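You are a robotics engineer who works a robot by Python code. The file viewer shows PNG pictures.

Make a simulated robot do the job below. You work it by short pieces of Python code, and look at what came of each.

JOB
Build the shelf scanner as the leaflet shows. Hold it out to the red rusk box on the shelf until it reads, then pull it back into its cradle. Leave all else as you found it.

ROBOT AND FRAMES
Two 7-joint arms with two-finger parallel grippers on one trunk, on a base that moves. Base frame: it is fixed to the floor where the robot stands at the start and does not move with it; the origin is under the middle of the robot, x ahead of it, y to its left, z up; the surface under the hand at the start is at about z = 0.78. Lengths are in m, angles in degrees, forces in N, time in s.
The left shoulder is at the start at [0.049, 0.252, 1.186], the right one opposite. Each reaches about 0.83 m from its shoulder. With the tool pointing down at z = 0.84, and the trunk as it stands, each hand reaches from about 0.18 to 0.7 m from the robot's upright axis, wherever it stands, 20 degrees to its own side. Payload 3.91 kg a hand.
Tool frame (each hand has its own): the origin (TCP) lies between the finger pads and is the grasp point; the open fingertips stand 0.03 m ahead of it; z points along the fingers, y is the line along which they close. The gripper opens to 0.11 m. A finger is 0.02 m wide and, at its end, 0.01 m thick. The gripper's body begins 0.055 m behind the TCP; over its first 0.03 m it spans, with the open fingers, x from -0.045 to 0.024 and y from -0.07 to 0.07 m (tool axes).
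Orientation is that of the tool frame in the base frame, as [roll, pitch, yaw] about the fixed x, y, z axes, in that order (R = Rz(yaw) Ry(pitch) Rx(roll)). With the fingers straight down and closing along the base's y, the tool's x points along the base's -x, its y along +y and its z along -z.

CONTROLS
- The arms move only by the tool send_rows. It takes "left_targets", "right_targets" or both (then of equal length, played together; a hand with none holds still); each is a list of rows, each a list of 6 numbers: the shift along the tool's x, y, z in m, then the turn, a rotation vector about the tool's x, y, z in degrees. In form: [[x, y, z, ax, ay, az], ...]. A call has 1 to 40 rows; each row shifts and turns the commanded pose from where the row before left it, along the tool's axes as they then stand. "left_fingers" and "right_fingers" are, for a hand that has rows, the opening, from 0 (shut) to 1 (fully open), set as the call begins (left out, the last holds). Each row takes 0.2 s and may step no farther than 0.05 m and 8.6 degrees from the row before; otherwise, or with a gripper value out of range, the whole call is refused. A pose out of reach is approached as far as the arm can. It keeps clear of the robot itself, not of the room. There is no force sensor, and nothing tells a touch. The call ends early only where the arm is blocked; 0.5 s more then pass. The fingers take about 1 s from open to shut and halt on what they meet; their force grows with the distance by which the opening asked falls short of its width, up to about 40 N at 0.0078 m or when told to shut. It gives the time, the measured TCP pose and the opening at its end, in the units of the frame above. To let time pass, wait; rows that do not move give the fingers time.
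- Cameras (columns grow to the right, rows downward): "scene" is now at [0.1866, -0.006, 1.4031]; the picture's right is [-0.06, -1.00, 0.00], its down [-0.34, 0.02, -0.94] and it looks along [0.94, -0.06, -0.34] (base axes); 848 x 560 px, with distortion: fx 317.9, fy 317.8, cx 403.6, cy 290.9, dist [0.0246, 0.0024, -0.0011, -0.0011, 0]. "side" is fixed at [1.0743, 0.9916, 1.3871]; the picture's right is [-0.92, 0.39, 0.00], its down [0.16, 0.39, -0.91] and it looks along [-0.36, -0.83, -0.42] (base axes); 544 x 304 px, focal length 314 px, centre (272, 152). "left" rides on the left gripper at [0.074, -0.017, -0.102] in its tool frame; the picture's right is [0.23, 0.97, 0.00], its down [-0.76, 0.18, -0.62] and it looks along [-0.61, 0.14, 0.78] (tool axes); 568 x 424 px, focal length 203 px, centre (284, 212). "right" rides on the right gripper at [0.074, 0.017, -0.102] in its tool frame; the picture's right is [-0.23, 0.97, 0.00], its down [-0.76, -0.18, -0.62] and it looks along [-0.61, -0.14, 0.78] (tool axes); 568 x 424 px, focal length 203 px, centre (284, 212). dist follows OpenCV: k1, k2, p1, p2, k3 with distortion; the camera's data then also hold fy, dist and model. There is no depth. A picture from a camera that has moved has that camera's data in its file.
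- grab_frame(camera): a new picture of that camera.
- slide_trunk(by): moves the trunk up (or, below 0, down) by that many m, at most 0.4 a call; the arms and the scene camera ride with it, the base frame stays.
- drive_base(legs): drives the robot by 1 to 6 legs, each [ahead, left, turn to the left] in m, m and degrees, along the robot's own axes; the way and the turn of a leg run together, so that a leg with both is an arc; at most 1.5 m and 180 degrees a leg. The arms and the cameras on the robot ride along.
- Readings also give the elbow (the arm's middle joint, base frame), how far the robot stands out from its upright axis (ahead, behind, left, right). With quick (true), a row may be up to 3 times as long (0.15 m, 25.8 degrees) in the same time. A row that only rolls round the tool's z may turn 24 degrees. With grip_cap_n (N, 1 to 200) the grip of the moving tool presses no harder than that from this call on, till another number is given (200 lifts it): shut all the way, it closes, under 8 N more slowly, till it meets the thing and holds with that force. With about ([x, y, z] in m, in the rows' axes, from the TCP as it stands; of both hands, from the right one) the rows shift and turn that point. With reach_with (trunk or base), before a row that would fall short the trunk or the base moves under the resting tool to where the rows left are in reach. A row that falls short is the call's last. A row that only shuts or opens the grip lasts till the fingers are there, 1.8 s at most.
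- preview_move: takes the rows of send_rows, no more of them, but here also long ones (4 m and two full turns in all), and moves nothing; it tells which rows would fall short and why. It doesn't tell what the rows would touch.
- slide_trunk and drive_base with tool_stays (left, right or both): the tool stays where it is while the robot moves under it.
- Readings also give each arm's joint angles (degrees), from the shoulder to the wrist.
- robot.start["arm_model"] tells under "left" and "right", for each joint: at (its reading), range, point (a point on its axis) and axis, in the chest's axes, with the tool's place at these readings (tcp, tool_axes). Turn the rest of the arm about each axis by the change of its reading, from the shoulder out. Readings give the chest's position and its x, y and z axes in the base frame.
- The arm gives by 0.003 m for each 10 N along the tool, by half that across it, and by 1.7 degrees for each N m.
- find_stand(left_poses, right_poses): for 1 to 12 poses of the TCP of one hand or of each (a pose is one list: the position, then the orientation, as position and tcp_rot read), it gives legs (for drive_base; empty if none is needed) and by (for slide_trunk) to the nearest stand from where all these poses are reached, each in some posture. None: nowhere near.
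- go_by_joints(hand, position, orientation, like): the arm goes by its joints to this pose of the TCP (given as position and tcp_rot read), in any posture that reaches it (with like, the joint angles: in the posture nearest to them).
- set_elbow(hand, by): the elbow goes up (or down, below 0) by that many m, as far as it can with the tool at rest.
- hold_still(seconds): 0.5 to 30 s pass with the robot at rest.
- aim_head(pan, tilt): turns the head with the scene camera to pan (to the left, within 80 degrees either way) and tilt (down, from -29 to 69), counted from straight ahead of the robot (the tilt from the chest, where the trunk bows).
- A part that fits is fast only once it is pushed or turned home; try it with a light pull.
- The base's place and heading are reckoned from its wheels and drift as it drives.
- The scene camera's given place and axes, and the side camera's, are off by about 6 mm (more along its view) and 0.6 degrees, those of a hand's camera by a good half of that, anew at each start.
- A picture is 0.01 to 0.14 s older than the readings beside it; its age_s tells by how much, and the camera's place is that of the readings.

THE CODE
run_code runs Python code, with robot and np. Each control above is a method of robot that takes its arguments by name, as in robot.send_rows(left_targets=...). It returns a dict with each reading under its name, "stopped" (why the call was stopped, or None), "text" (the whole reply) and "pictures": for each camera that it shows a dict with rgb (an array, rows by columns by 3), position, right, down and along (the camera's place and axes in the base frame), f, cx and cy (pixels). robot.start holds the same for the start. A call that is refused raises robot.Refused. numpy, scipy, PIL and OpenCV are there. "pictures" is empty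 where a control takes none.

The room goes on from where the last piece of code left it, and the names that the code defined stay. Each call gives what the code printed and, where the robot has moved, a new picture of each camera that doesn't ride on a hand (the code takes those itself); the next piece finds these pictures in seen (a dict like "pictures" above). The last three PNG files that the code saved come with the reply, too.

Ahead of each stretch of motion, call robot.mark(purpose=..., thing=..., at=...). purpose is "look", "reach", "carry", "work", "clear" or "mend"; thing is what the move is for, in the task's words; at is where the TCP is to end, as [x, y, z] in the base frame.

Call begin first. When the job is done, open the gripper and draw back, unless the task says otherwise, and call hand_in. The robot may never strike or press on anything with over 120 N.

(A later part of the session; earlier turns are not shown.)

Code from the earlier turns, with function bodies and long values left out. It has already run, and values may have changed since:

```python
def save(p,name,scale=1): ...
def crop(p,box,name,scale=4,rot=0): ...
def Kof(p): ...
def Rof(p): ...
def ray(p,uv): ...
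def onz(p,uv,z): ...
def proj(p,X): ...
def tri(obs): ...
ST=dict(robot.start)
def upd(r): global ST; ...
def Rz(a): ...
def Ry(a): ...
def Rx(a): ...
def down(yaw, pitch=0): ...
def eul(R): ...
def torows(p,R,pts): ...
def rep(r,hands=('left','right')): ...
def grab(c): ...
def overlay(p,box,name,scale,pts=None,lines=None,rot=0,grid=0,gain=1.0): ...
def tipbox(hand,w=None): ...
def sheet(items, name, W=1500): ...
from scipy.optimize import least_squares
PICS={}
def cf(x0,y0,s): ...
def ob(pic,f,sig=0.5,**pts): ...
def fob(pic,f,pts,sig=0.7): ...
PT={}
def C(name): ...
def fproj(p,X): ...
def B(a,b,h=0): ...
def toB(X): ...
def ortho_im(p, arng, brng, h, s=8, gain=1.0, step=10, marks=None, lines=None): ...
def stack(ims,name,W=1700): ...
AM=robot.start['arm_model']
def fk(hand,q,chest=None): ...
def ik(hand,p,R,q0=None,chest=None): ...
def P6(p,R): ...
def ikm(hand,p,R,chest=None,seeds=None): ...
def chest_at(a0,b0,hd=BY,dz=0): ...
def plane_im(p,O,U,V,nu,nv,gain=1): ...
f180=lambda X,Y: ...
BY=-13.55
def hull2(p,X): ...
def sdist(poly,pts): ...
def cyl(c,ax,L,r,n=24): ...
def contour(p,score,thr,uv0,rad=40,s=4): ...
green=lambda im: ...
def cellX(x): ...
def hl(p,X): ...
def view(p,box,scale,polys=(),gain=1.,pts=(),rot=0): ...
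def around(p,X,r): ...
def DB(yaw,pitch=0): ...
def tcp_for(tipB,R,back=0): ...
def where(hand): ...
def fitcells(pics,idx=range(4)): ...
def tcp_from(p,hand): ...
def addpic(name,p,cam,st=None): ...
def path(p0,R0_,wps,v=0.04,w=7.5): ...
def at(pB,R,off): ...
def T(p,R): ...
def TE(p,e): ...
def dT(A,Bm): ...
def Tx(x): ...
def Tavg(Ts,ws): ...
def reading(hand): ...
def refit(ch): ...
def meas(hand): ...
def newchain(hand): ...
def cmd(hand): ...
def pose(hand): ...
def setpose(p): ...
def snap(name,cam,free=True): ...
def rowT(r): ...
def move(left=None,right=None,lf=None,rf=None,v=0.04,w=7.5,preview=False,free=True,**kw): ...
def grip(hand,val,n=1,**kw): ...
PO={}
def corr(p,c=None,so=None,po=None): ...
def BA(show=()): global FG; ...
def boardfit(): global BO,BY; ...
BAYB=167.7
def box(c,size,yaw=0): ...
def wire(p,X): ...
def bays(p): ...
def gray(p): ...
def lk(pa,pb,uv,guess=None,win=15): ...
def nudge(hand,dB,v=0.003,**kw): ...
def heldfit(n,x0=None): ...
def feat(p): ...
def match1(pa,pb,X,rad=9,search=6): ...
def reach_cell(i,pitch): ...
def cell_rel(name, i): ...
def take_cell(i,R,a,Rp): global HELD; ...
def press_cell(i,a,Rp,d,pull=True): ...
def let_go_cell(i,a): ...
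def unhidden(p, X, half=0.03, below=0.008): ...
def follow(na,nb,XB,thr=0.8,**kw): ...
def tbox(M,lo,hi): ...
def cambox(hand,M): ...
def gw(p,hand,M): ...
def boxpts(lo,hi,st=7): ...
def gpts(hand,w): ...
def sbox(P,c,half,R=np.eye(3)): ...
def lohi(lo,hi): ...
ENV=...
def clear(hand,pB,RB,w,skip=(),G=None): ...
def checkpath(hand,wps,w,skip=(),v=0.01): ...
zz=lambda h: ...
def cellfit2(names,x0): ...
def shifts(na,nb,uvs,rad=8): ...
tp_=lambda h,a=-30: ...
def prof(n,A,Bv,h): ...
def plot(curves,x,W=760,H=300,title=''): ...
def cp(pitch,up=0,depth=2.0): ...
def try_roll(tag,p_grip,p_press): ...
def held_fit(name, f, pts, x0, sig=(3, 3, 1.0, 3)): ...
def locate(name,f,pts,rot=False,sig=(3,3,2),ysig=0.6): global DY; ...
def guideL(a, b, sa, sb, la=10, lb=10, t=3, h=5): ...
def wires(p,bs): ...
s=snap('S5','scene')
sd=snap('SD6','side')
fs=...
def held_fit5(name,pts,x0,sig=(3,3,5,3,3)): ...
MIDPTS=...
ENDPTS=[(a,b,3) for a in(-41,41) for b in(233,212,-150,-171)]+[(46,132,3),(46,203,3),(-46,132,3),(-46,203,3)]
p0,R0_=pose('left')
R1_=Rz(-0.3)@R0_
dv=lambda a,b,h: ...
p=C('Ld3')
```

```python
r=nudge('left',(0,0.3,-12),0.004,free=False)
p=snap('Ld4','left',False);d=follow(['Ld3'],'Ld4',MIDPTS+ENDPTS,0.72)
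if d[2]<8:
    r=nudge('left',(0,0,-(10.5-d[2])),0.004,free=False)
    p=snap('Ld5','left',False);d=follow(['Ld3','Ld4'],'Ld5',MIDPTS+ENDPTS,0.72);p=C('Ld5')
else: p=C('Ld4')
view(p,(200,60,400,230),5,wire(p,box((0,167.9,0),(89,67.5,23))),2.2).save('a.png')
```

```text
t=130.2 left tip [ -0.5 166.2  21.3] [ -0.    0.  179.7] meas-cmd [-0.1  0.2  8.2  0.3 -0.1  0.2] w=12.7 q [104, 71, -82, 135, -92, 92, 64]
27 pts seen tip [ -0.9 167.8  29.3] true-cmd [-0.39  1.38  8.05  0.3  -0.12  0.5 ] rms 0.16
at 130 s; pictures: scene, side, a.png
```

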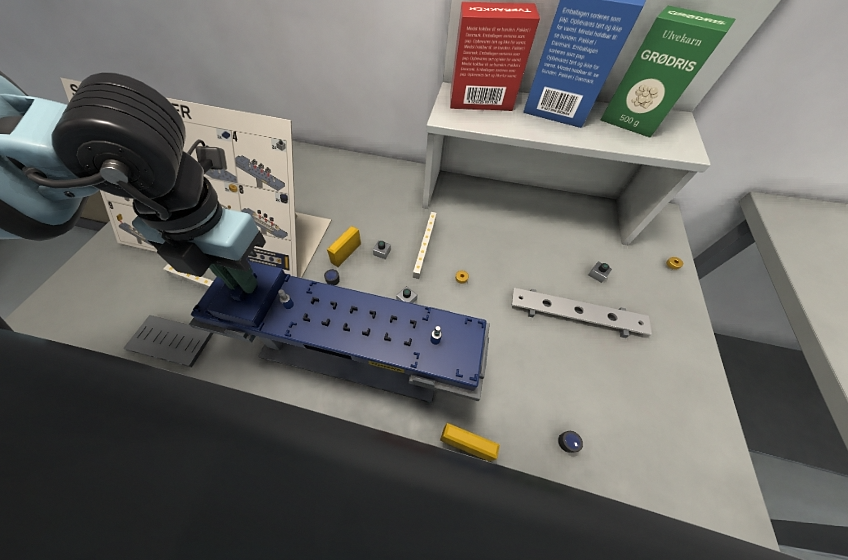

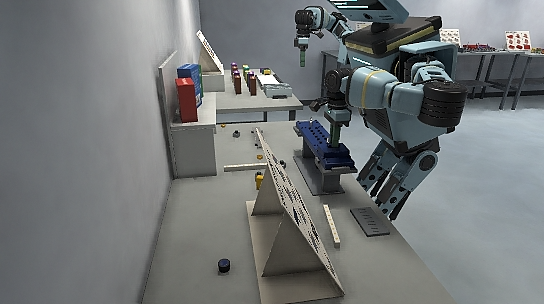

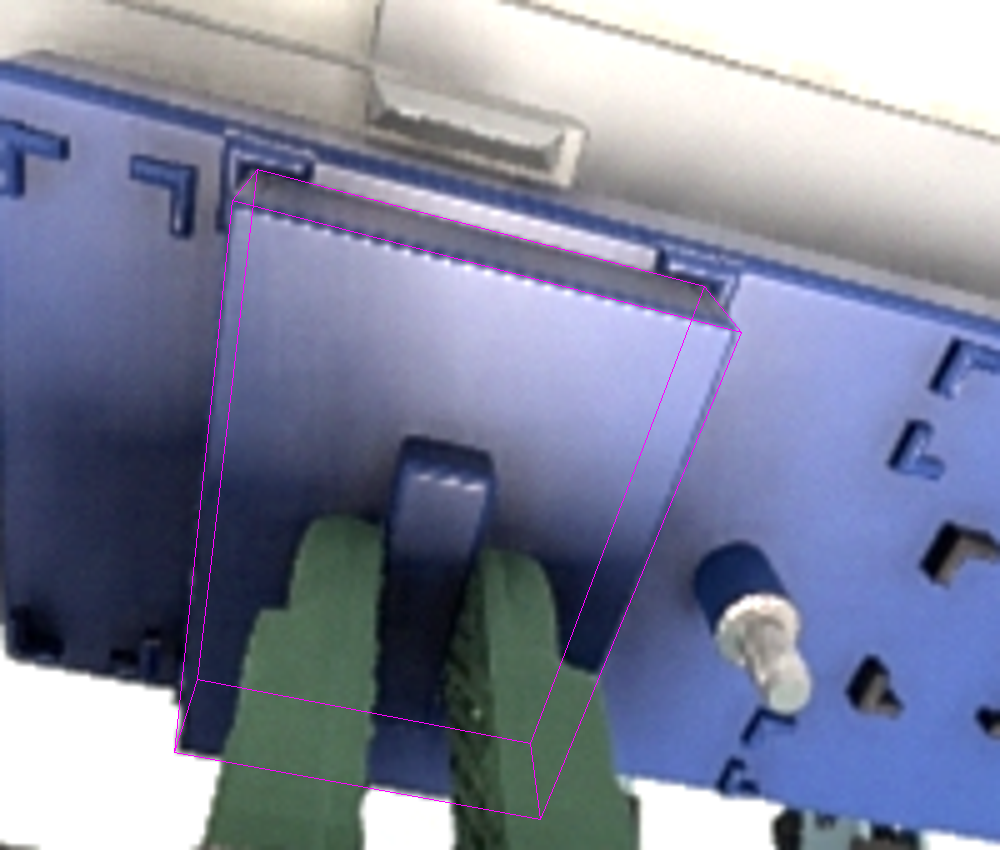

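```python
r=nudge('left',(0,0,-3.5),0.004,free=False)
p=snap('Ld5','left',False);d=follow(['Ld4'],'Ld5',MIDPTS+ENDPTS,0.72)
r=nudge('left',(0,0,d[2]+3.5),0.008,free=False)
p=snap('Ld6','left',False);d=follow(['Ld5'],'Ld6',MIDPTS+ENDPTS,0.72)
U3=dict(rib=(289,155),lidFL=(247,101),lidNL=(236,208),post=(351,188),lip=(295,88))
shifts('Ld4','Ld5',U3);shifts('Ld5','Ld6',U3)
```

```text
t=130.7 left tip [ -0.5 166.2  17.8] [ -0.    0.  179.7] meas-cmd [-0.6 -0.1 11.8  0.3 -0.4  0.1] w=12.7 q [104, 71, -82, 135, -92, 92, 64]
28 pts seen tip [ -0.9 167.7  29.2] true-cmd [-0.53  1.34 11.38  0.32 -0.42  0.51] rms 0.12
t=131.5 left tip [ -0.5 166.2  32.7] [ -0.    0.  179.7] meas-cmd [-0.2 -0.2 -1.4  0.5 -0.2  0.2] w=12.7 q [104, 71, -82, 136, -92, 92, 64]
28 pts seen tip [ -0.7 167.8  29.4] true-cmd [-0.28  1.39 -3.29  0.31 -0.23  0.49] rms 0.12
Ld4 Ld5 {'rib': (-0.04, 0.07), 'lidFL': (0.06, 0.17), 'lidNL': (-0.11, 0.19), 'post': (0.01, 0.17), 'lip': (-1.29, 0.09)}
Ld5 Ld6 {'rib': (0.04, 0.03), 'lidFL': (0.03, 0.22), 'lidNL': (0.01, 0.0), 'post': (-0.03, 0.0), 'lip': (0.36, -0.06)}
at 131 s; pictures: scene, side
```

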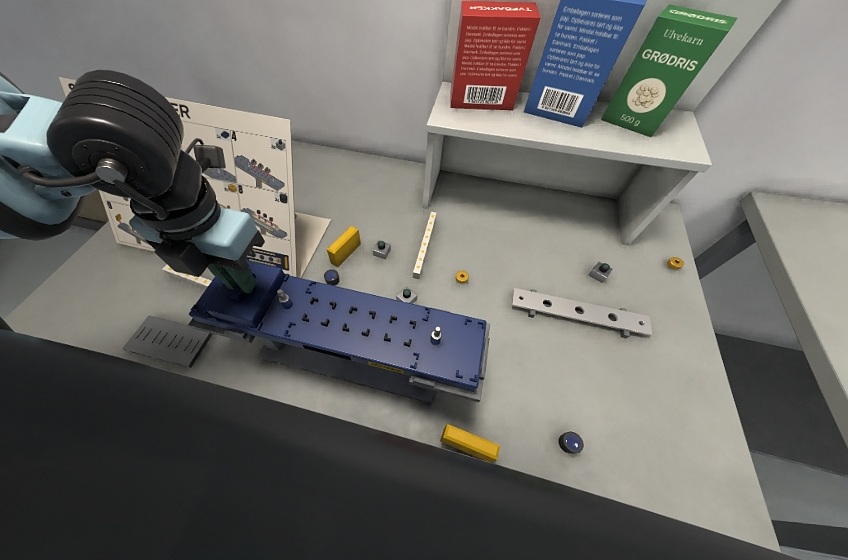

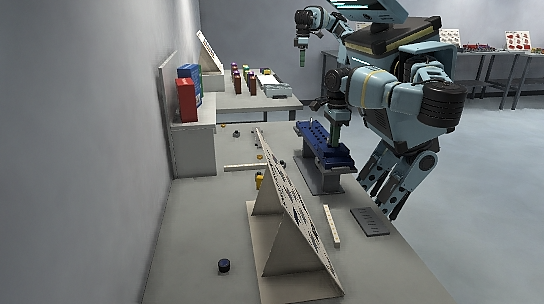

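```python
robot.mark(purpose='clear',thing='battery lid',at=tcp_for((0,BAYB,60),DB(180)).tolist())
nudge('left',(0,0,-3.5),0.005,free=False);grip('left',0.22)
HT=-147.5
for k in('mod1','mod2','mod3','nut1','nut2','lens1','lens2','h1','h3','h5'): print(k,np.round(toB(PT[k]),1))
ims=[]
for k,ns in(('mod2',('R0','L2','S2')),('mod3',('R1','L0','S2')),('mod1',('R1','R2','S2'))):
    c=toB(PT[k])
    for n in ns: ims.append(ortho_im(C(n),(c[0]-30,c[0]+30),(c[1]-30,c[1]+30),-131,7,1.3,10))
stack(ims,'a.png',1300)
```

```text
t=131.9 left tip [ -0.5 166.2  29.2] [ -0.    0.  179.7] meas-cmd [ 1.1 -0.2  0.5  0.3 -0.4  0. ] w=12.7 q [104, 71, -82, 136, -92, 92, 64]
t=132.4 left grip w=23.9 meas-cmd [ 1.8 -0.6  0.9  0.2  0.1  0. ] None
mod1 [ 299.3 -416.4 -118.6]
mod2 [ 136.8  -38.2 -118.8]
mod3 [ 241.2   45.6 -118.5]
nut1 [ 215.  -137.7 -135.6]
nut2 [ 364.  -570.4 -135.8]
lens1 [ -53.5 -349.6 -130.7]
lens2 [ 143.6  124.1 -130.1]
h1 [ 189.9 -479.  -132.3]
h3 [ 190.2 -369.  -133.1]
h5 [ 190.4 -259.  -133. ]
at 132 s; pictures: scene, side, a.png
```

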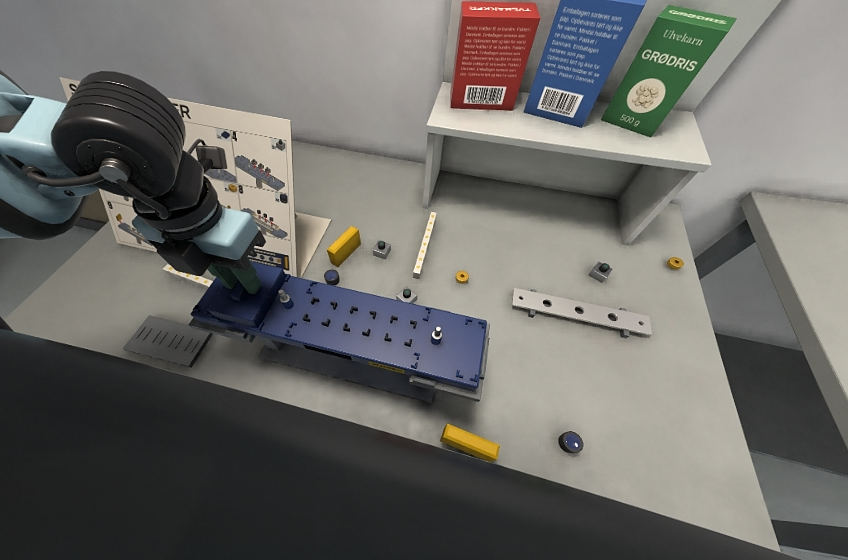

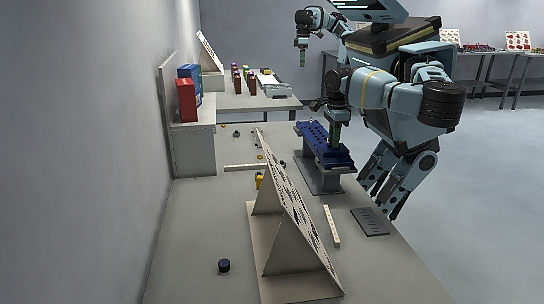

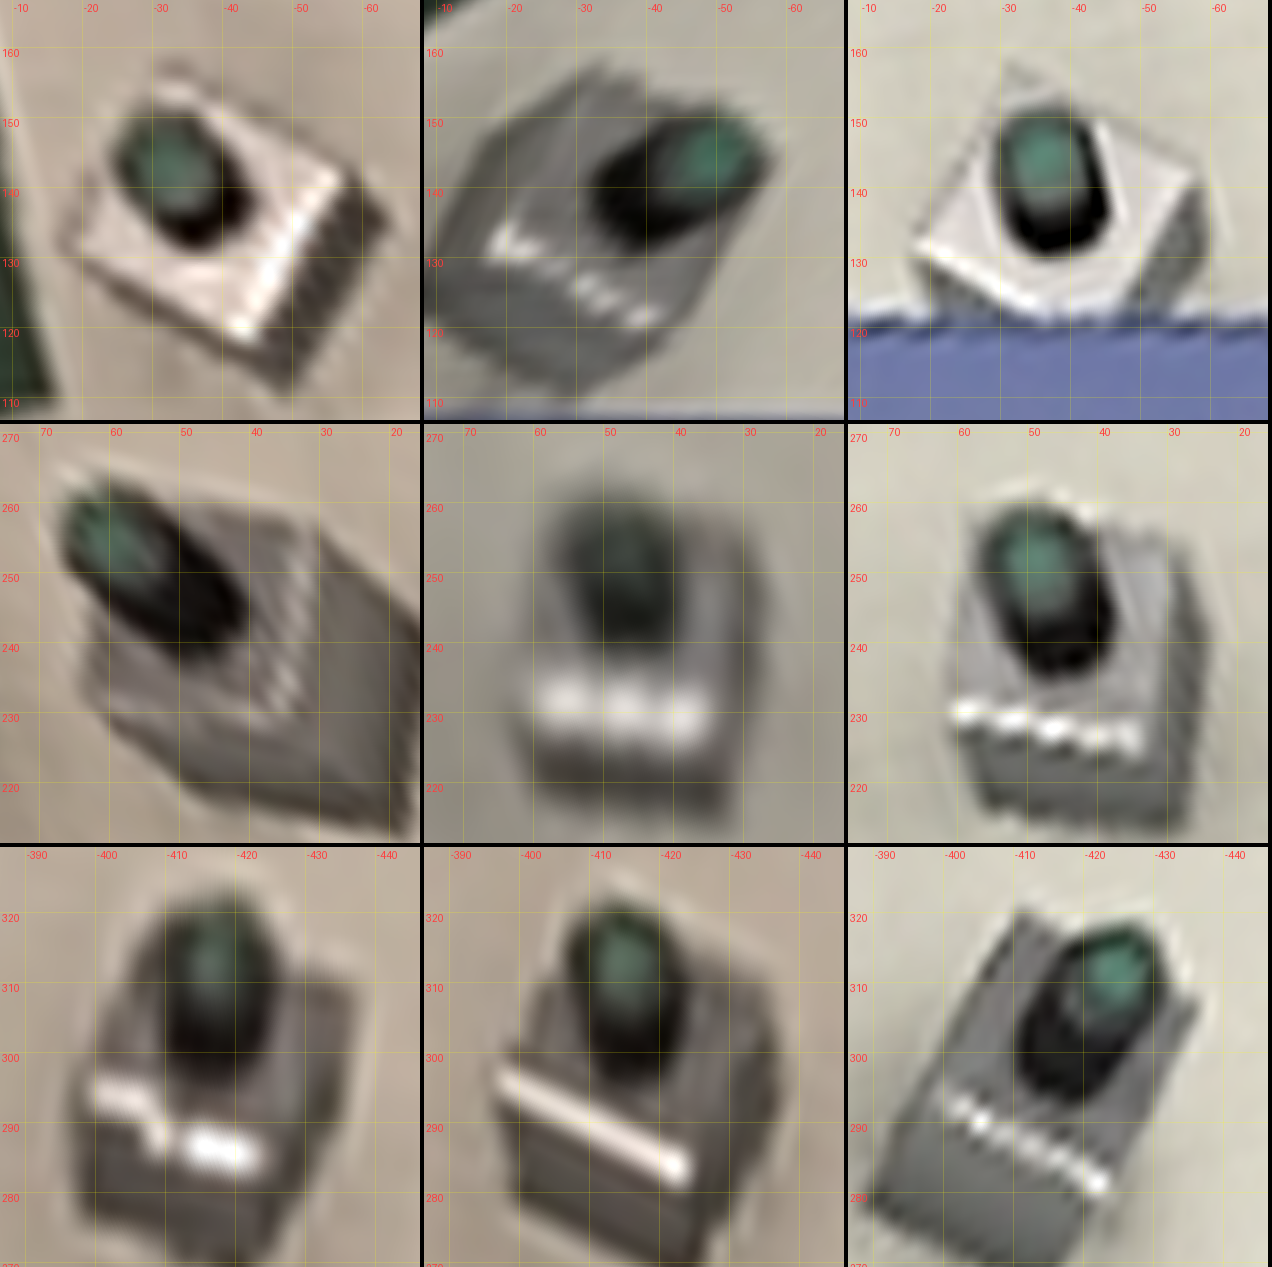

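```python
ENV['cells']=lohi((-45,133,0),(45,202,22));ENV['rib']=lohi((-23,160,0),(23,175,35));ENV['bump2']=(np.array([235,128,-125]),np.array([42,11,23]),Rz(-20))
MH=17.
MODS={'mod2':np.array([136.8,-38.2,-28.]),'mod3':np.array([241.2,45.6,-9.5]),'mod1':np.array([299.3,-416.4,-25.6])}
def modwire(p,a,b,yw,h0=None):
    h0=HT if h0 is None else h0
    return wire(p,box((a,b,h0),(30,30,MH),yw))+[hl(p,cyl(B(a,b,h0+23),[0,0,1],0.012,0.0075))]
m=MODS['mod2'];Rm=DB(180+m[2])
wl=[(tcp_for((0,166,62),DB(180)),DB(180),0.02),(tcp_for((105,10,55),DB(160)),DB(160)),(tcp_for((m[0],m[1],-20),Rm),Rm),(tcp_for((m[0],m[1],-108),Rm),Rm,0.03)]
checkpath('left',wl,44);move(left=wl,preview=True)
robot.mark(purpose='reach',thing='camera module 1',at=tcp_for((m[0],m[1],HT+8),Rm).tolist())
r=move(left=wl,lf=0.40)
p=snap('Lm0','left')
view(p,(220,90,360,210),8,modwire(p,*m),1.8).save('a.png')
```

```text
least room 16.2 rib tip row 0 of 13 [16, 23, 22, 35, 46, 53, 56, 52, 55, 60, 46, 35, 34]
13 rows: every row is in reach
t=135.5 left tip [ 136.7  -38.2 -108.1] [ -0.  -0. 152.] meas-cmd [-0.3  0.1 -0.4  0.3  0.1 -0.2] w=43.8 q [95, 25, -92, 92, -106, 82, 41]
at 135 s; pictures: scene, side, a.png
```

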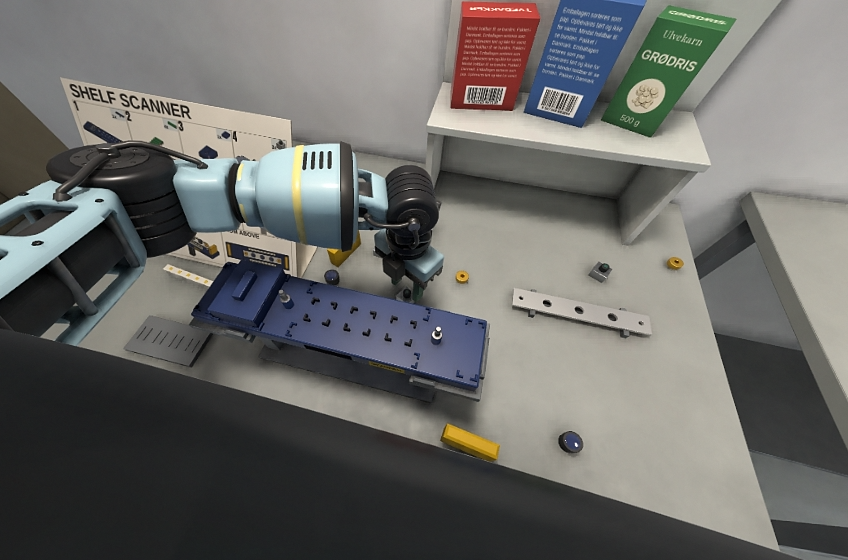

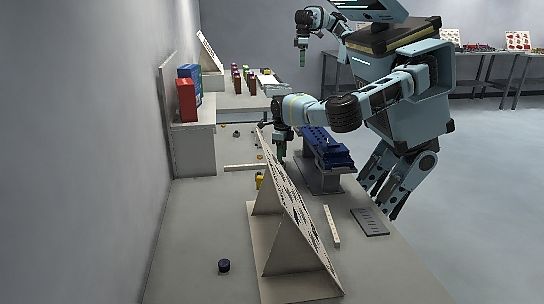

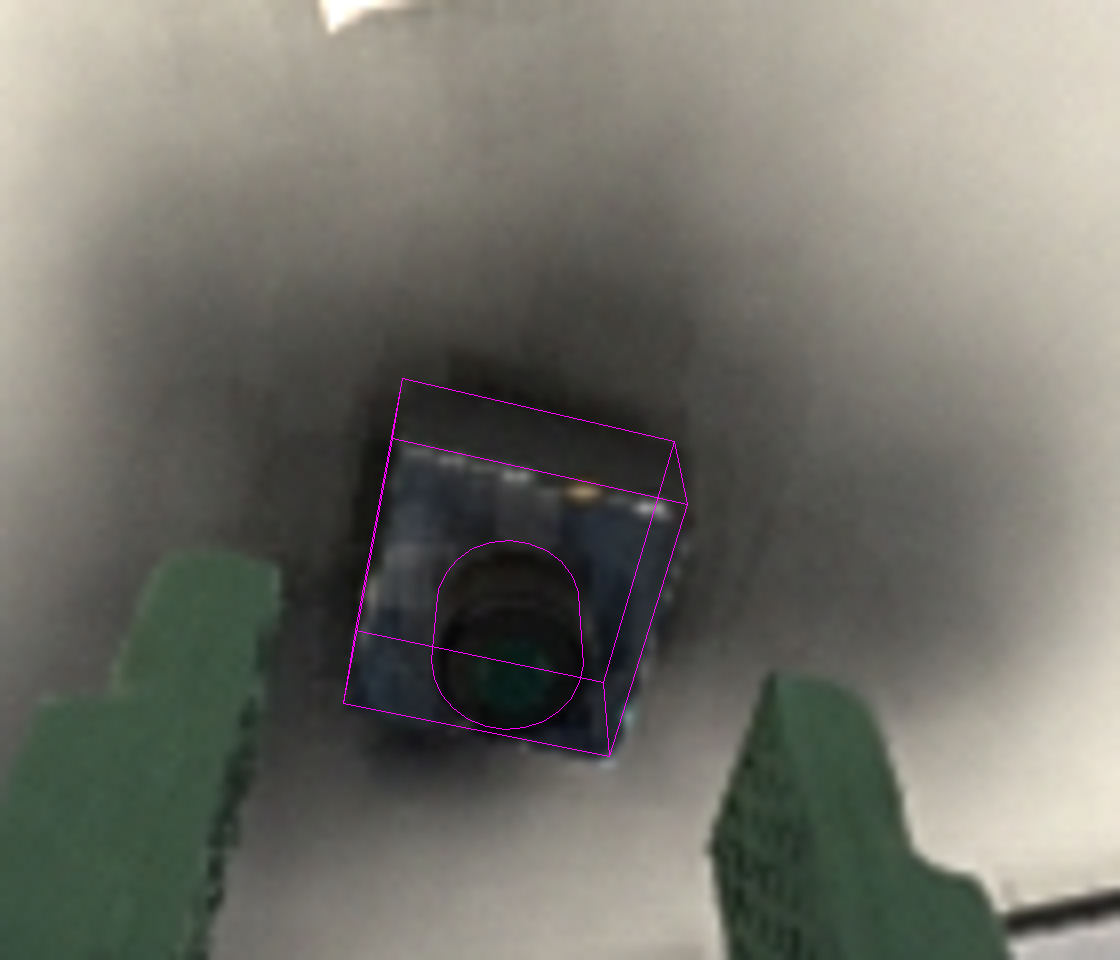

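```python
def armclear(hand,q=None,chest=None,skip=()):
    q=ST[hand+'_joint angles'] if q is None else q
    p,R,e=fk(hand,q,chest);w=p-R[:,2]*0.19
    cp,cR=chest if chest else (np.array(ST['chest position']),np.array(ST['chest axes']).T)
    sh=cp+cR@np.array(AM[hand]['point'][1])
    P=toB(np.r_[np.linspace(e,w,12),np.linspace(sh,e,10)]);rad=np.r_[[60]*3,[58]*6,[45]*3,[65]*10]
    ds={k:sbox(P,*v)-rad for k,v in ENV.items() if k not in skip};ds['table']=np.where(P[:,0]<-190,999,P[:,2]-HT-rad)
    k=min(ds,key=lambda k:ds[k].min());return round(float(ds[k].min())),k,int(ds[k].argmin()),np.round(toB(e)),np.round(toB(w))
print(toB(ST['left_elbow']),armclear('left'))
view(snap('SD7','side'),(250,80,440,200),6,gain=1.3).save('a.png')
```

```text
[  3.1671 232.7631 164.0329] (57, 'rib', 3, array([  5., 235., 163.]), array([138., -39., 111.]))
at 135 s; pictures: a.png
```

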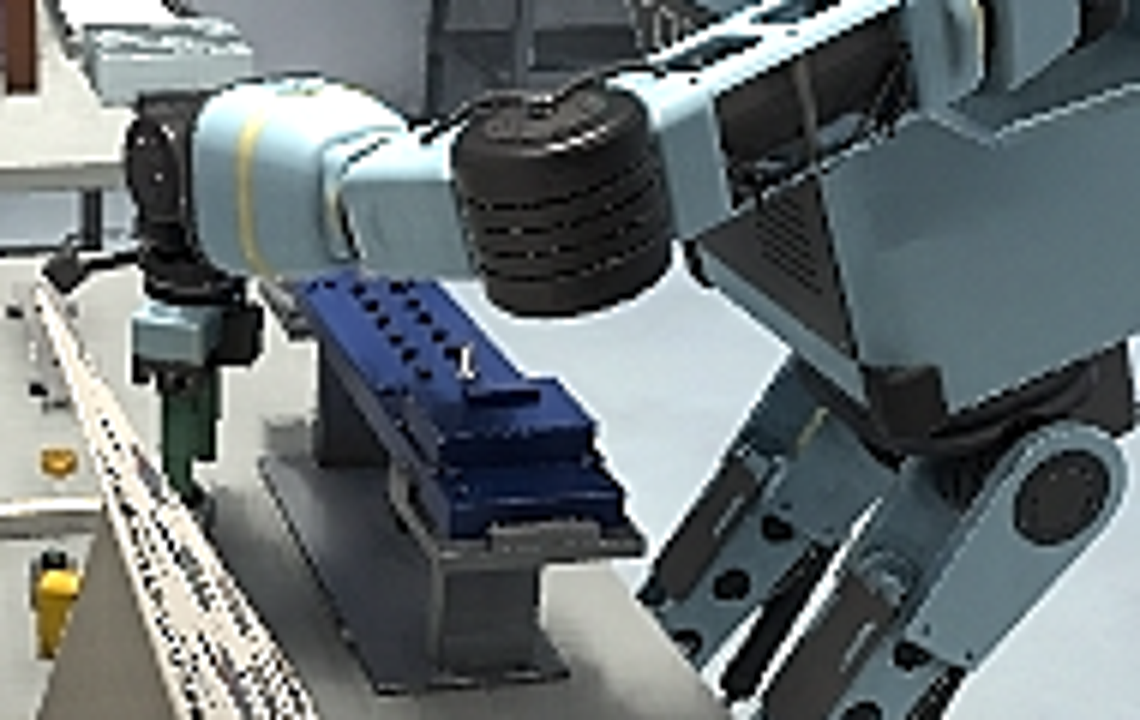

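```python
def fitpart(name,f,pts,x0,sig=(5,5,0.7,5)):
    # part on the table: (a,b,h0,yaw) from picks of its points (part axes)
    p=C(name);X=np.array(list(pts),float);uv=np.array([f(*v) for v in pts.values()]);x0=np.array(x0,float)
    s=least_squares(lambda x:np.r_[((fproj(p,np.array([B(*q) for q in X@Rz(x[3]).T+x[:3]]))-uv)/0.4).ravel(),(x-x0)/sig],x0)
    d=dT(cmd(p['cam']),T(*p['tcp']))[:3]
    print('part',np.round(s.x,1),'rms',np.round(np.sqrt(np.mean(s.fun[:-4]**2))*.4,2),'pic-cmd',np.round(d,1));return s.x,d
x,d=fitpart('Lm0',cf(220,90,8),{(15,15,MH):(393,441),(15,-15,MH):(693,511),(-15,-15,MH):(613,768),(0,0,29):(514,672)},(m[0],m[1],HT,m[2]))
Rm=DB(180+x[3]);GH=8.3
r=move(left=[(tcp_for(x[:3]-d+[0,0,GH],Rm),Rm,0.012)]);print(armclear('left'))
grip('left',0.0,n=1)
p=snap('Lm1','left',False)
HELD=np.array([0,0,(29+GH)/1000])
robot.mark(purpose='carry',thing='camera module 1',at=at((0,0,0),DB(180),HELD).tolist())
wl=[(at(x[:3]+[0,0,40],Rm,HELD),Rm,0.02),(at((125,-35,10),DB(160),HELD),DB(160)),(at((60,-15,35),DB(175),HELD),DB(175)),(at((0,-1,30),DB(180),HELD),DB(180),0.03),(at((0,-1,13),DB(180),HELD),DB(180),0.012)]
r=move(left=wl)
p=snap('Lm2','left');d=follow(['Ld2','Ld3','Lt0','Lw0'],'Lm2',MIDPTS,0.7);p=C('Lm2')
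def heldwire(p,hx,lo,hi): return wire(p,tbox(T(*p['tcp'])@T(np.array(hx[:3])/1000,Rz(hx[3])),lo,hi))
hx=np.r_[HELD*1000,0]
stack([view(C(n),(225,115,345,225),7,heldwire(C(n),hx,(-15,-15,-MH),(15,15,0)),2.5,pts=fproj(C(n),[B(sa*15.5,sb*15.5,0) for sa in(1,-1) for sb in(1,-1)]) if n=='Lm2' else ()) for n in('Lm1','Lm2')],'a.png')
```

```text
part [ 136.3  -38.5 -146.8  -28.2] rms 0.35 pic-cmd [-0.1  0.  -0.1]
t=136.5 left tip [ 136.4  -38.4 -138.4] [ -0.   -0.  151.8] meas-cmd [ 1.5  0.7 -0.1  0.2  0.   0.1] w=43.8 q [92, 24, -94, 90, -108, 79, 40]
(38, 'rib', 3, array([  2., 230., 148.]), array([138., -39.,  80.]))
t=137.3 left grip w=28.5 meas-cmd [ 1.1  0.1 -1.2  0.1  0.1  0.1] None
t=140.2 left tip [ 0.  -1.  21.3] [  -0.   -0. -180.] meas-cmd [ 0.8  0.1  0.4  0.2  0.1 -0. ] w=28.5 q [104, 38, -84, 130, -94, 95, 92]
4 pts seen tip [ 1.7  3.  23. ] true-cmd [1.63 3.97 1.67 0.05 0.01 0.08] rms 0.29
at 140 s; pictures: scene, side, a.png
```

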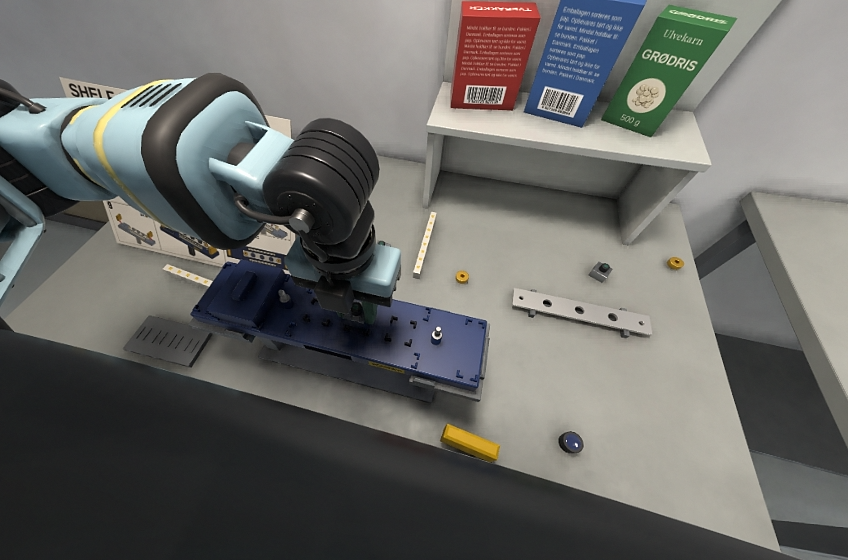

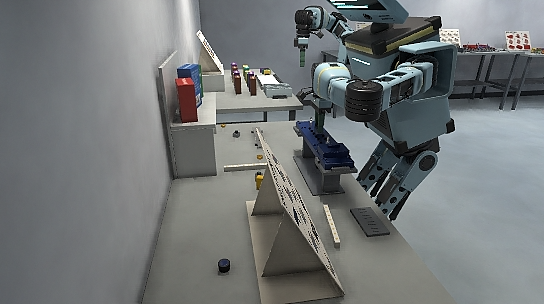

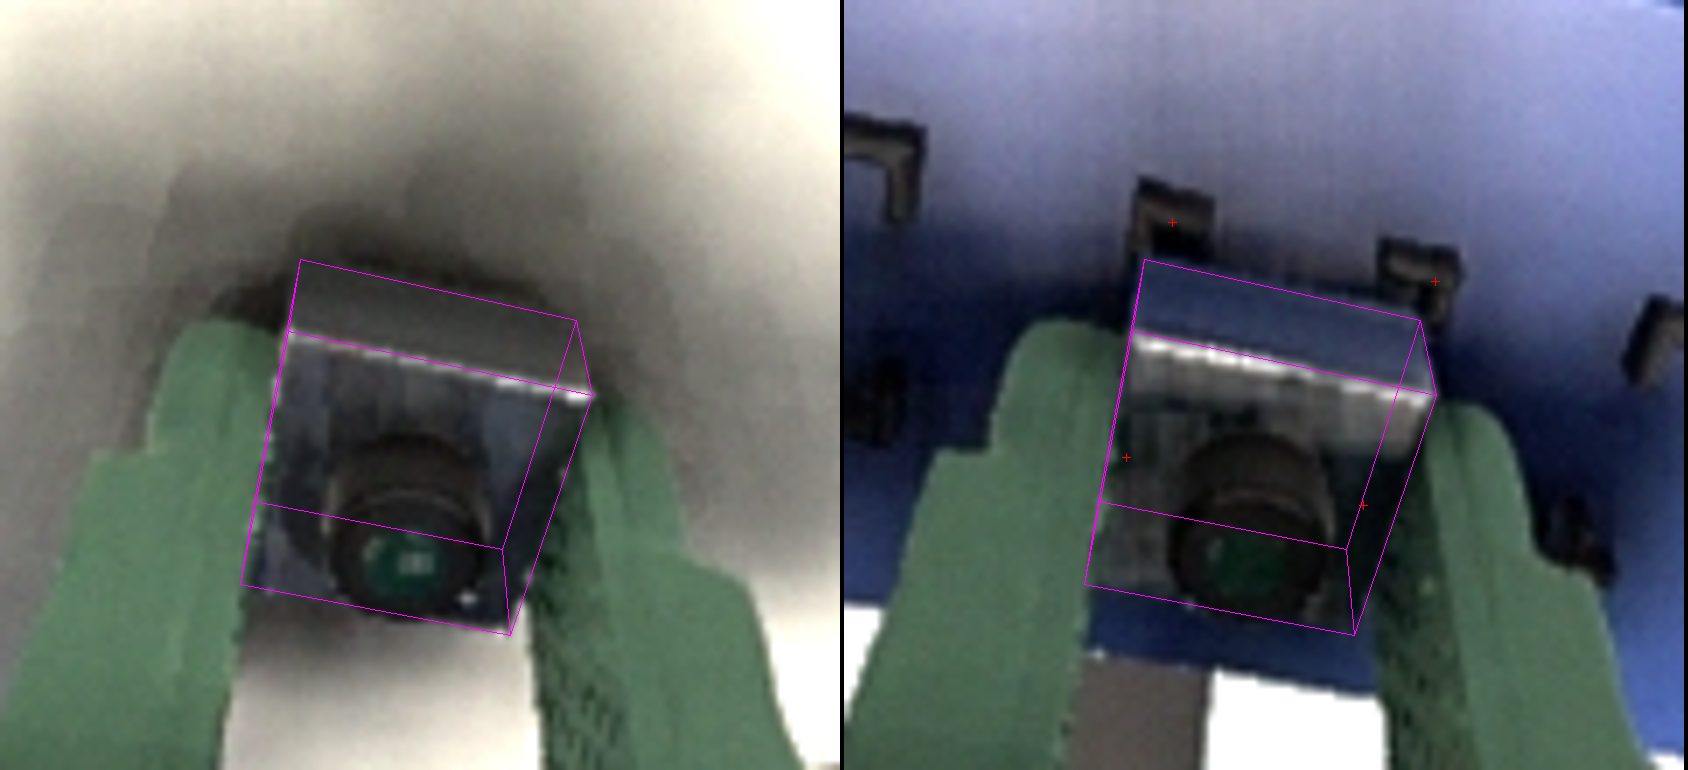

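```python
PO['Lm2']=np.zeros(6)
stack([ortho_im(C('Lm2'),(-30,55),(-125,125),6,6.5,2.3,10),ortho_im(C('Ld2'),(-30,55),(-125,125),6,6.5,1.8,10)],'a.png')
print(np.round(dT(cmd('left'),T(*C('Lm2')['tcp'])),2))
```

```text
[ 0.19  0.02  0.11  0.04  0.01 -0.01]
at 140 s; pictures: a.png
```

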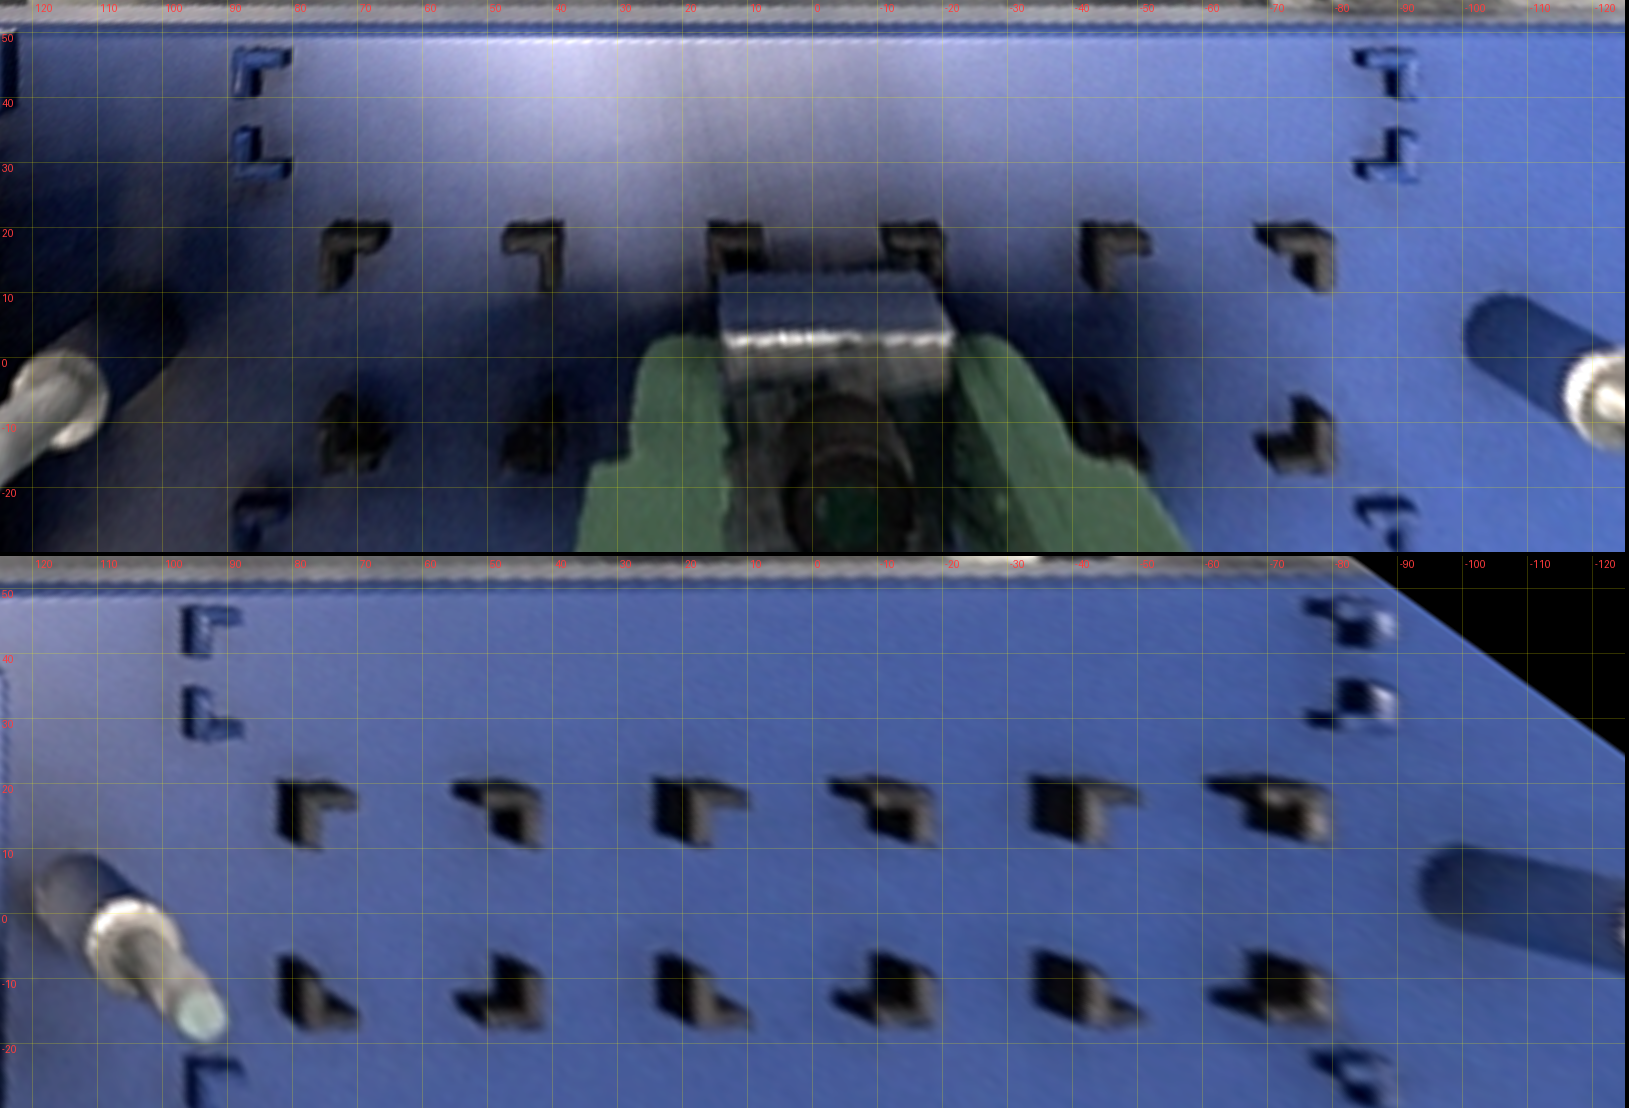

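```python
p=snap('Lm3','left');print(PICS['Lm2']['age_s'],PICS['Lm3']['age_s']);shifts('Lm2','Lm3',dict(g1=(272,146),g2=(307,154),g3=(233,137)))
def ofn(name,h):
    p=C(name);return lambda a,b:fproj(p,B(a,b,h))[0]
RG=17.1
pk={(RG,60+RG,6):(18.3,73.6),(RG,60-RG,6):(18.2,40.2),(RG,RG,6):(18.3,14.6),(RG,-RG,6):(18.2,-18.8),(RG,-60+RG,6):(18,-44),(RG,-60-RG,6):(18,-77.5),(-RG,-60-RG,6):(-15.3,-77.8),(-RG,60+RG,6):(-15,73.5)}
d=locate('Lm2',ofn('Lm2',6),pk,sig=(5,5,5))
s=snap('S6','scene')
pts=[(0,-110,37),(0,-110,20),(0,110,37),(-RG,-60-RG,6),(RG,-60-RG,6),(-48,-176,0),(48,-176,0),(-48,237,0)]
stack([view(C(n),(380,290,510,410),5,pts=fproj(C(n),[B(*x) for x in pts]),gain=1.3) for n in('S2','S6')],'a.png')
print(ST['chest position'],PICS['S6']['position'])
```

```text
0.029 0.029
Lm2 Lm3 {'g1': (0.0, -0.01), 'g2': (0.0, 0.0), 'g3': (0.04, -0.02)}
seen tip [ 0.3  1.4 24.4] true-cmd [0.24 2.35 3.14 0.05 0.02 0.09] rms 0.15
[0.1287, -0.0329, 1.1916] [ 0.2569 -0.0451  1.3413]
at 140 s; pictures: a.png
```

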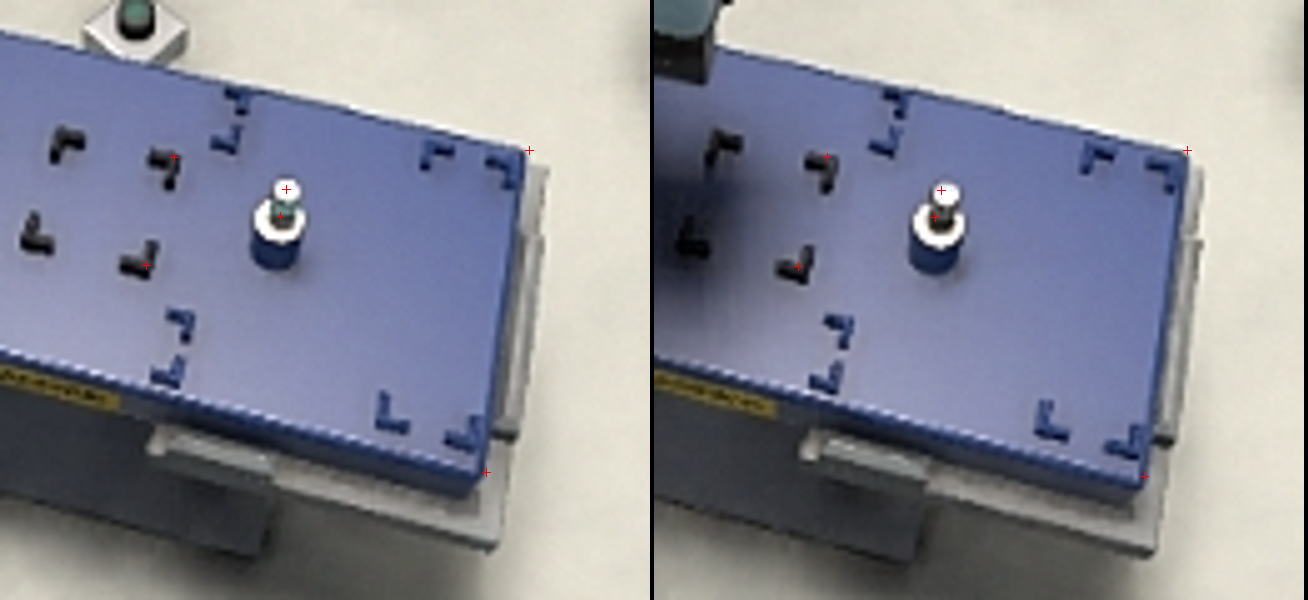

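```python
MIDPTS=[(a,b+s*RG,6) for a in(-RG,RG) for b in(60,0,-60) for s in(1,-1)]+[(a,b,4) for a in(-46,-29,29,46) for b in(91,-91)]+[(0,110,20),(0,-110,20)]
r=move(left=[(at(np.array([0,0,8.0])-d,DB(180),HELD),DB(180),0.005)])
snap('Lm4','left');d=follow(['Lm2'],'Lm4',MIDPTS,0.75)
def seat(hand,target,R,d,over=10,v=0.004):
    return move(**{hand:[(at(np.array(target)-d+[0,0,2],R,HELD),R,v),(at(np.array(target)-d-[0,0,over],R,HELD),R,v)]},free=False)
tp,tR=C('Lm4')['tcp'];print('module',toB(tp+tR@HELD))
p=C('Lm4');view(p,(225,115,345,225),7,heldwire(p,hx,(-15,-15,-MH),(15,15,0)),2.5).save('a.png')
```

```text
t=140.8 left tip [-0.2 -2.3 13.2] [ -0.  -0. 180.] meas-cmd [ 0.4  0.5  0.3  0.2  0.  -0.1] w=28.5 q [103, 38, -85, 130, -96, 94, 92]
14 pts seen tip [-0.3  0.3 15.4] true-cmd [-0.03  2.58  2.24  0.04 -0.    0.06] rms 0.16
module [-0.2617  0.2694  7.0999]
at 141 s; pictures: scene, side, a.png
```

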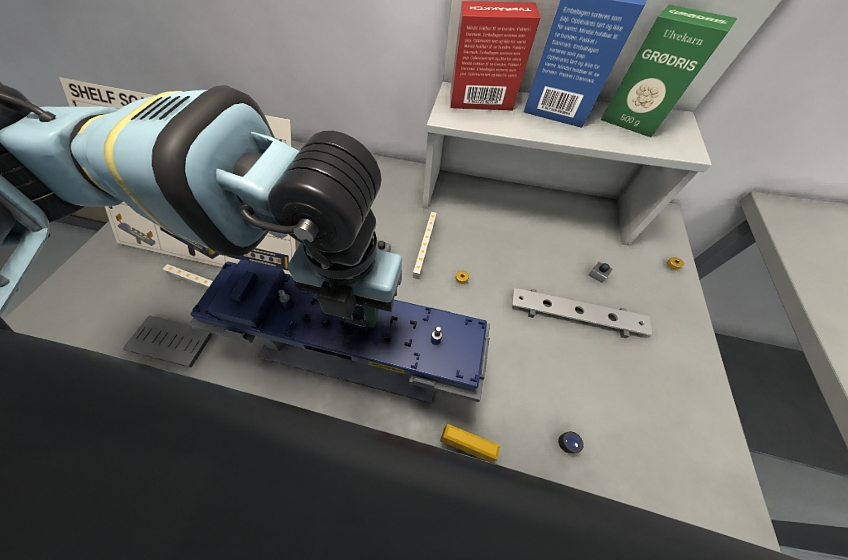

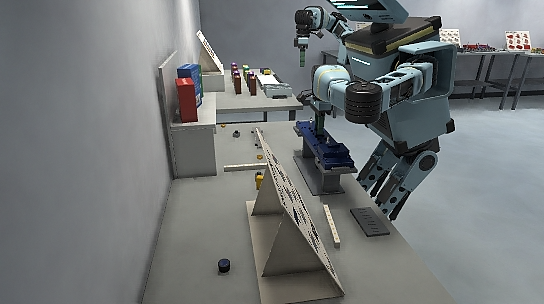

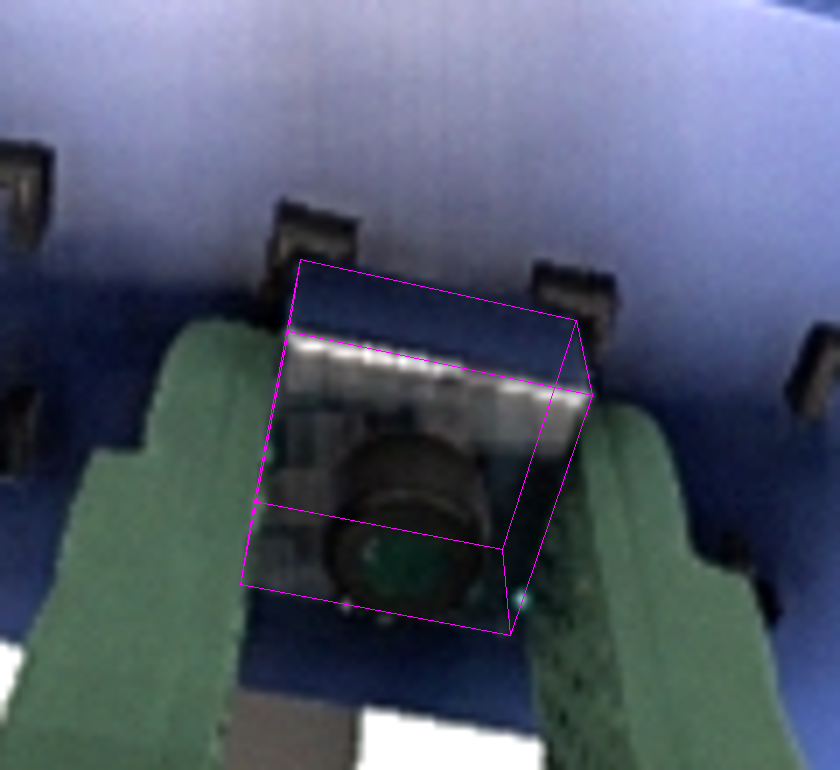

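```python
def press_test(hand,tag,target,R,d,ref,pts,over=9,pull=2.5,name=''):
    robot.mark(purpose='work',thing=name,at=at(target,R,HELD).tolist())
    seat(hand,target,R,d,over)
    snap(tag+'p',hand,False);d1=follow(ref,tag+'p',pts,0.72);tp,tR=C(tag+'p')['tcp'];x1=toB(tp+tR@HELD);print('  pressed at',np.round(x1,1),'force ~%.0f N'%((d1[2]-d[2])*3.3))
    if pull:
        nudge(hand,(0,0,d1[2]-d[2]+pull),0.008,free=False)
        snap(tag+'q',hand,False);follow([tag+'p'],tag+'q',pts,0.72);tp,tR=C(tag+'q')['tcp'];x2=toB(tp+tR@HELD);print('  came up by %.1f of %.1f'%(x2[2]-x1[2],pull))
        return x1,x2[2]-x1[2]
    return x1,None
x1,up=press_test('left','Lm5',(0.2,0,0),DB(180),d,['Lm4'],MIDPTS,name='camera module 1')
stack([view(C(n),(225,115,345,225),5,heldwire(C(n),hx,(-15,-15,-MH),(15,15,0)),2.5) for n in('Lm5p','Lm5q')],'a.png')
```

```text
t=142.1 left tip [ 0.2 -2.6 -2.9] [  0.   0. 180.] meas-cmd [-0.3  0.6 12.5  0.1 -0.3 -0.1] w=28.9 q [103, 38, -86, 130, -96, 93, 92]
16 pts seen tip [-0.2 -0.5 11.5] true-cmd [-0.54  2.04 14.45  0.06 -0.31  0.01] rms 0.18
  pressed at [-0.1 -0.5  3.2] force ~40 N
t=142.9 left tip [ 0.2 -2.6 11.8] [  0.   0. 180.] meas-cmd [ 0.1  0.6 -0.4  0.4 -0.  -0.1] w=28.7 q [104, 38, -86, 130, -96, 94, 92]
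16 pts seen tip [ 0.1 -0.6 12.9] true-cmd [-0.11  1.8   1.11  0.36 -0.02 -0.04] rms 0.1
  came up by 1.4 of 2.5
at 143 s; pictures: scene, side, a.png
```

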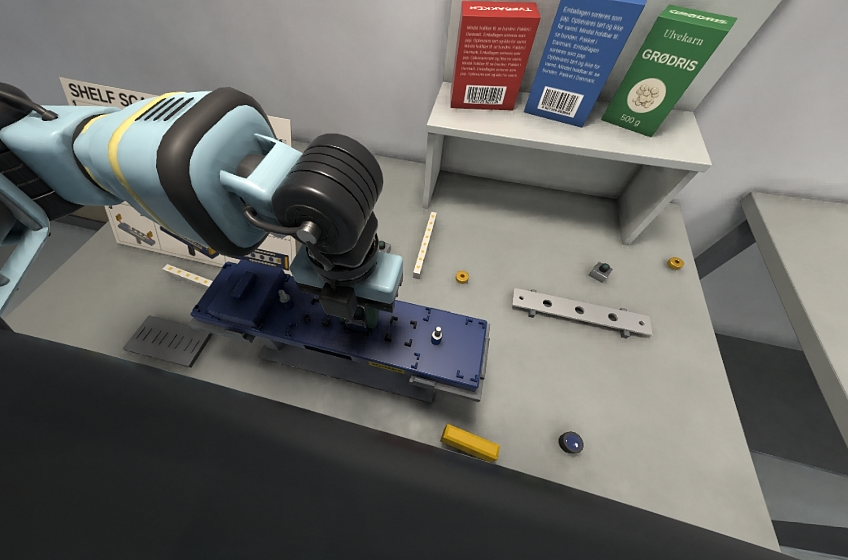

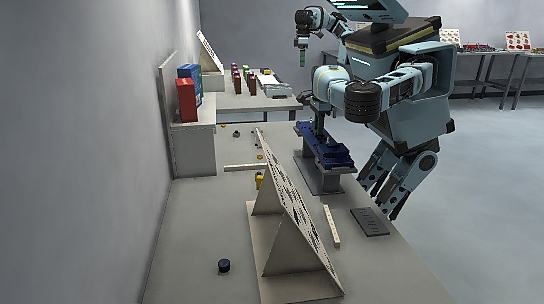

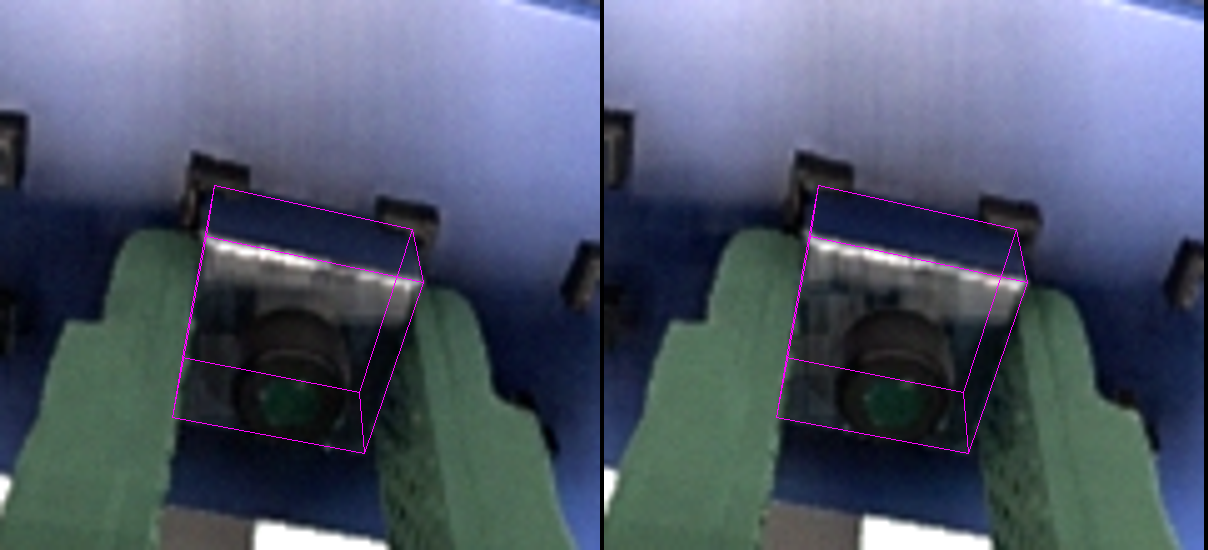

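```python
nudge('left',(0,0,2.5),0.008,free=False)
snap('Lm6','left',False);follow(['Lm5q'],'Lm6',MIDPTS,0.72)
U4=dict(mod=(283,194),edge=(268,165),g1=(268,150),g2=(307,158))
shifts('Lm4','Lm5p',U4);shifts('Lm5p','Lm5q',U4);shifts('Lm5p','Lm6',U4)
```

```text
t=143.4 left tip [ 0.2 -2.6 14.3] [  0.   0. 180.] meas-cmd [-0.4 -0.2  0.3  0.3 -0.1  0. ] w=28.7 q [104, 38, -86, 130, -95, 94, 92]
16 pts seen tip [-0.6 -0.6 16.1] true-cmd [-0.88  1.9   1.82  0.26 -0.15 -0.02] rms 0.16
Lm4 Lm5p {'mod': (-0.07, -0.1), 'edge': (-0.1, -0.01), 'g1': (-1.17, 1.92), 'g2': (-0.52, 1.84)}
Lm5p Lm5q {'mod': (0.19, 0.09), 'edge': (-0.19, -0.13), 'g1': (0.02, -0.28), 'g2': (-0.09, -0.33)}
Lm5p Lm6 {'mod': (0.12, -0.01), 'edge': (-0.02, -0.0), 'g1': (0.51, -2.84), 'g2': (-0.19, -2.94)}
at 143 s; pictures: scene, side
```

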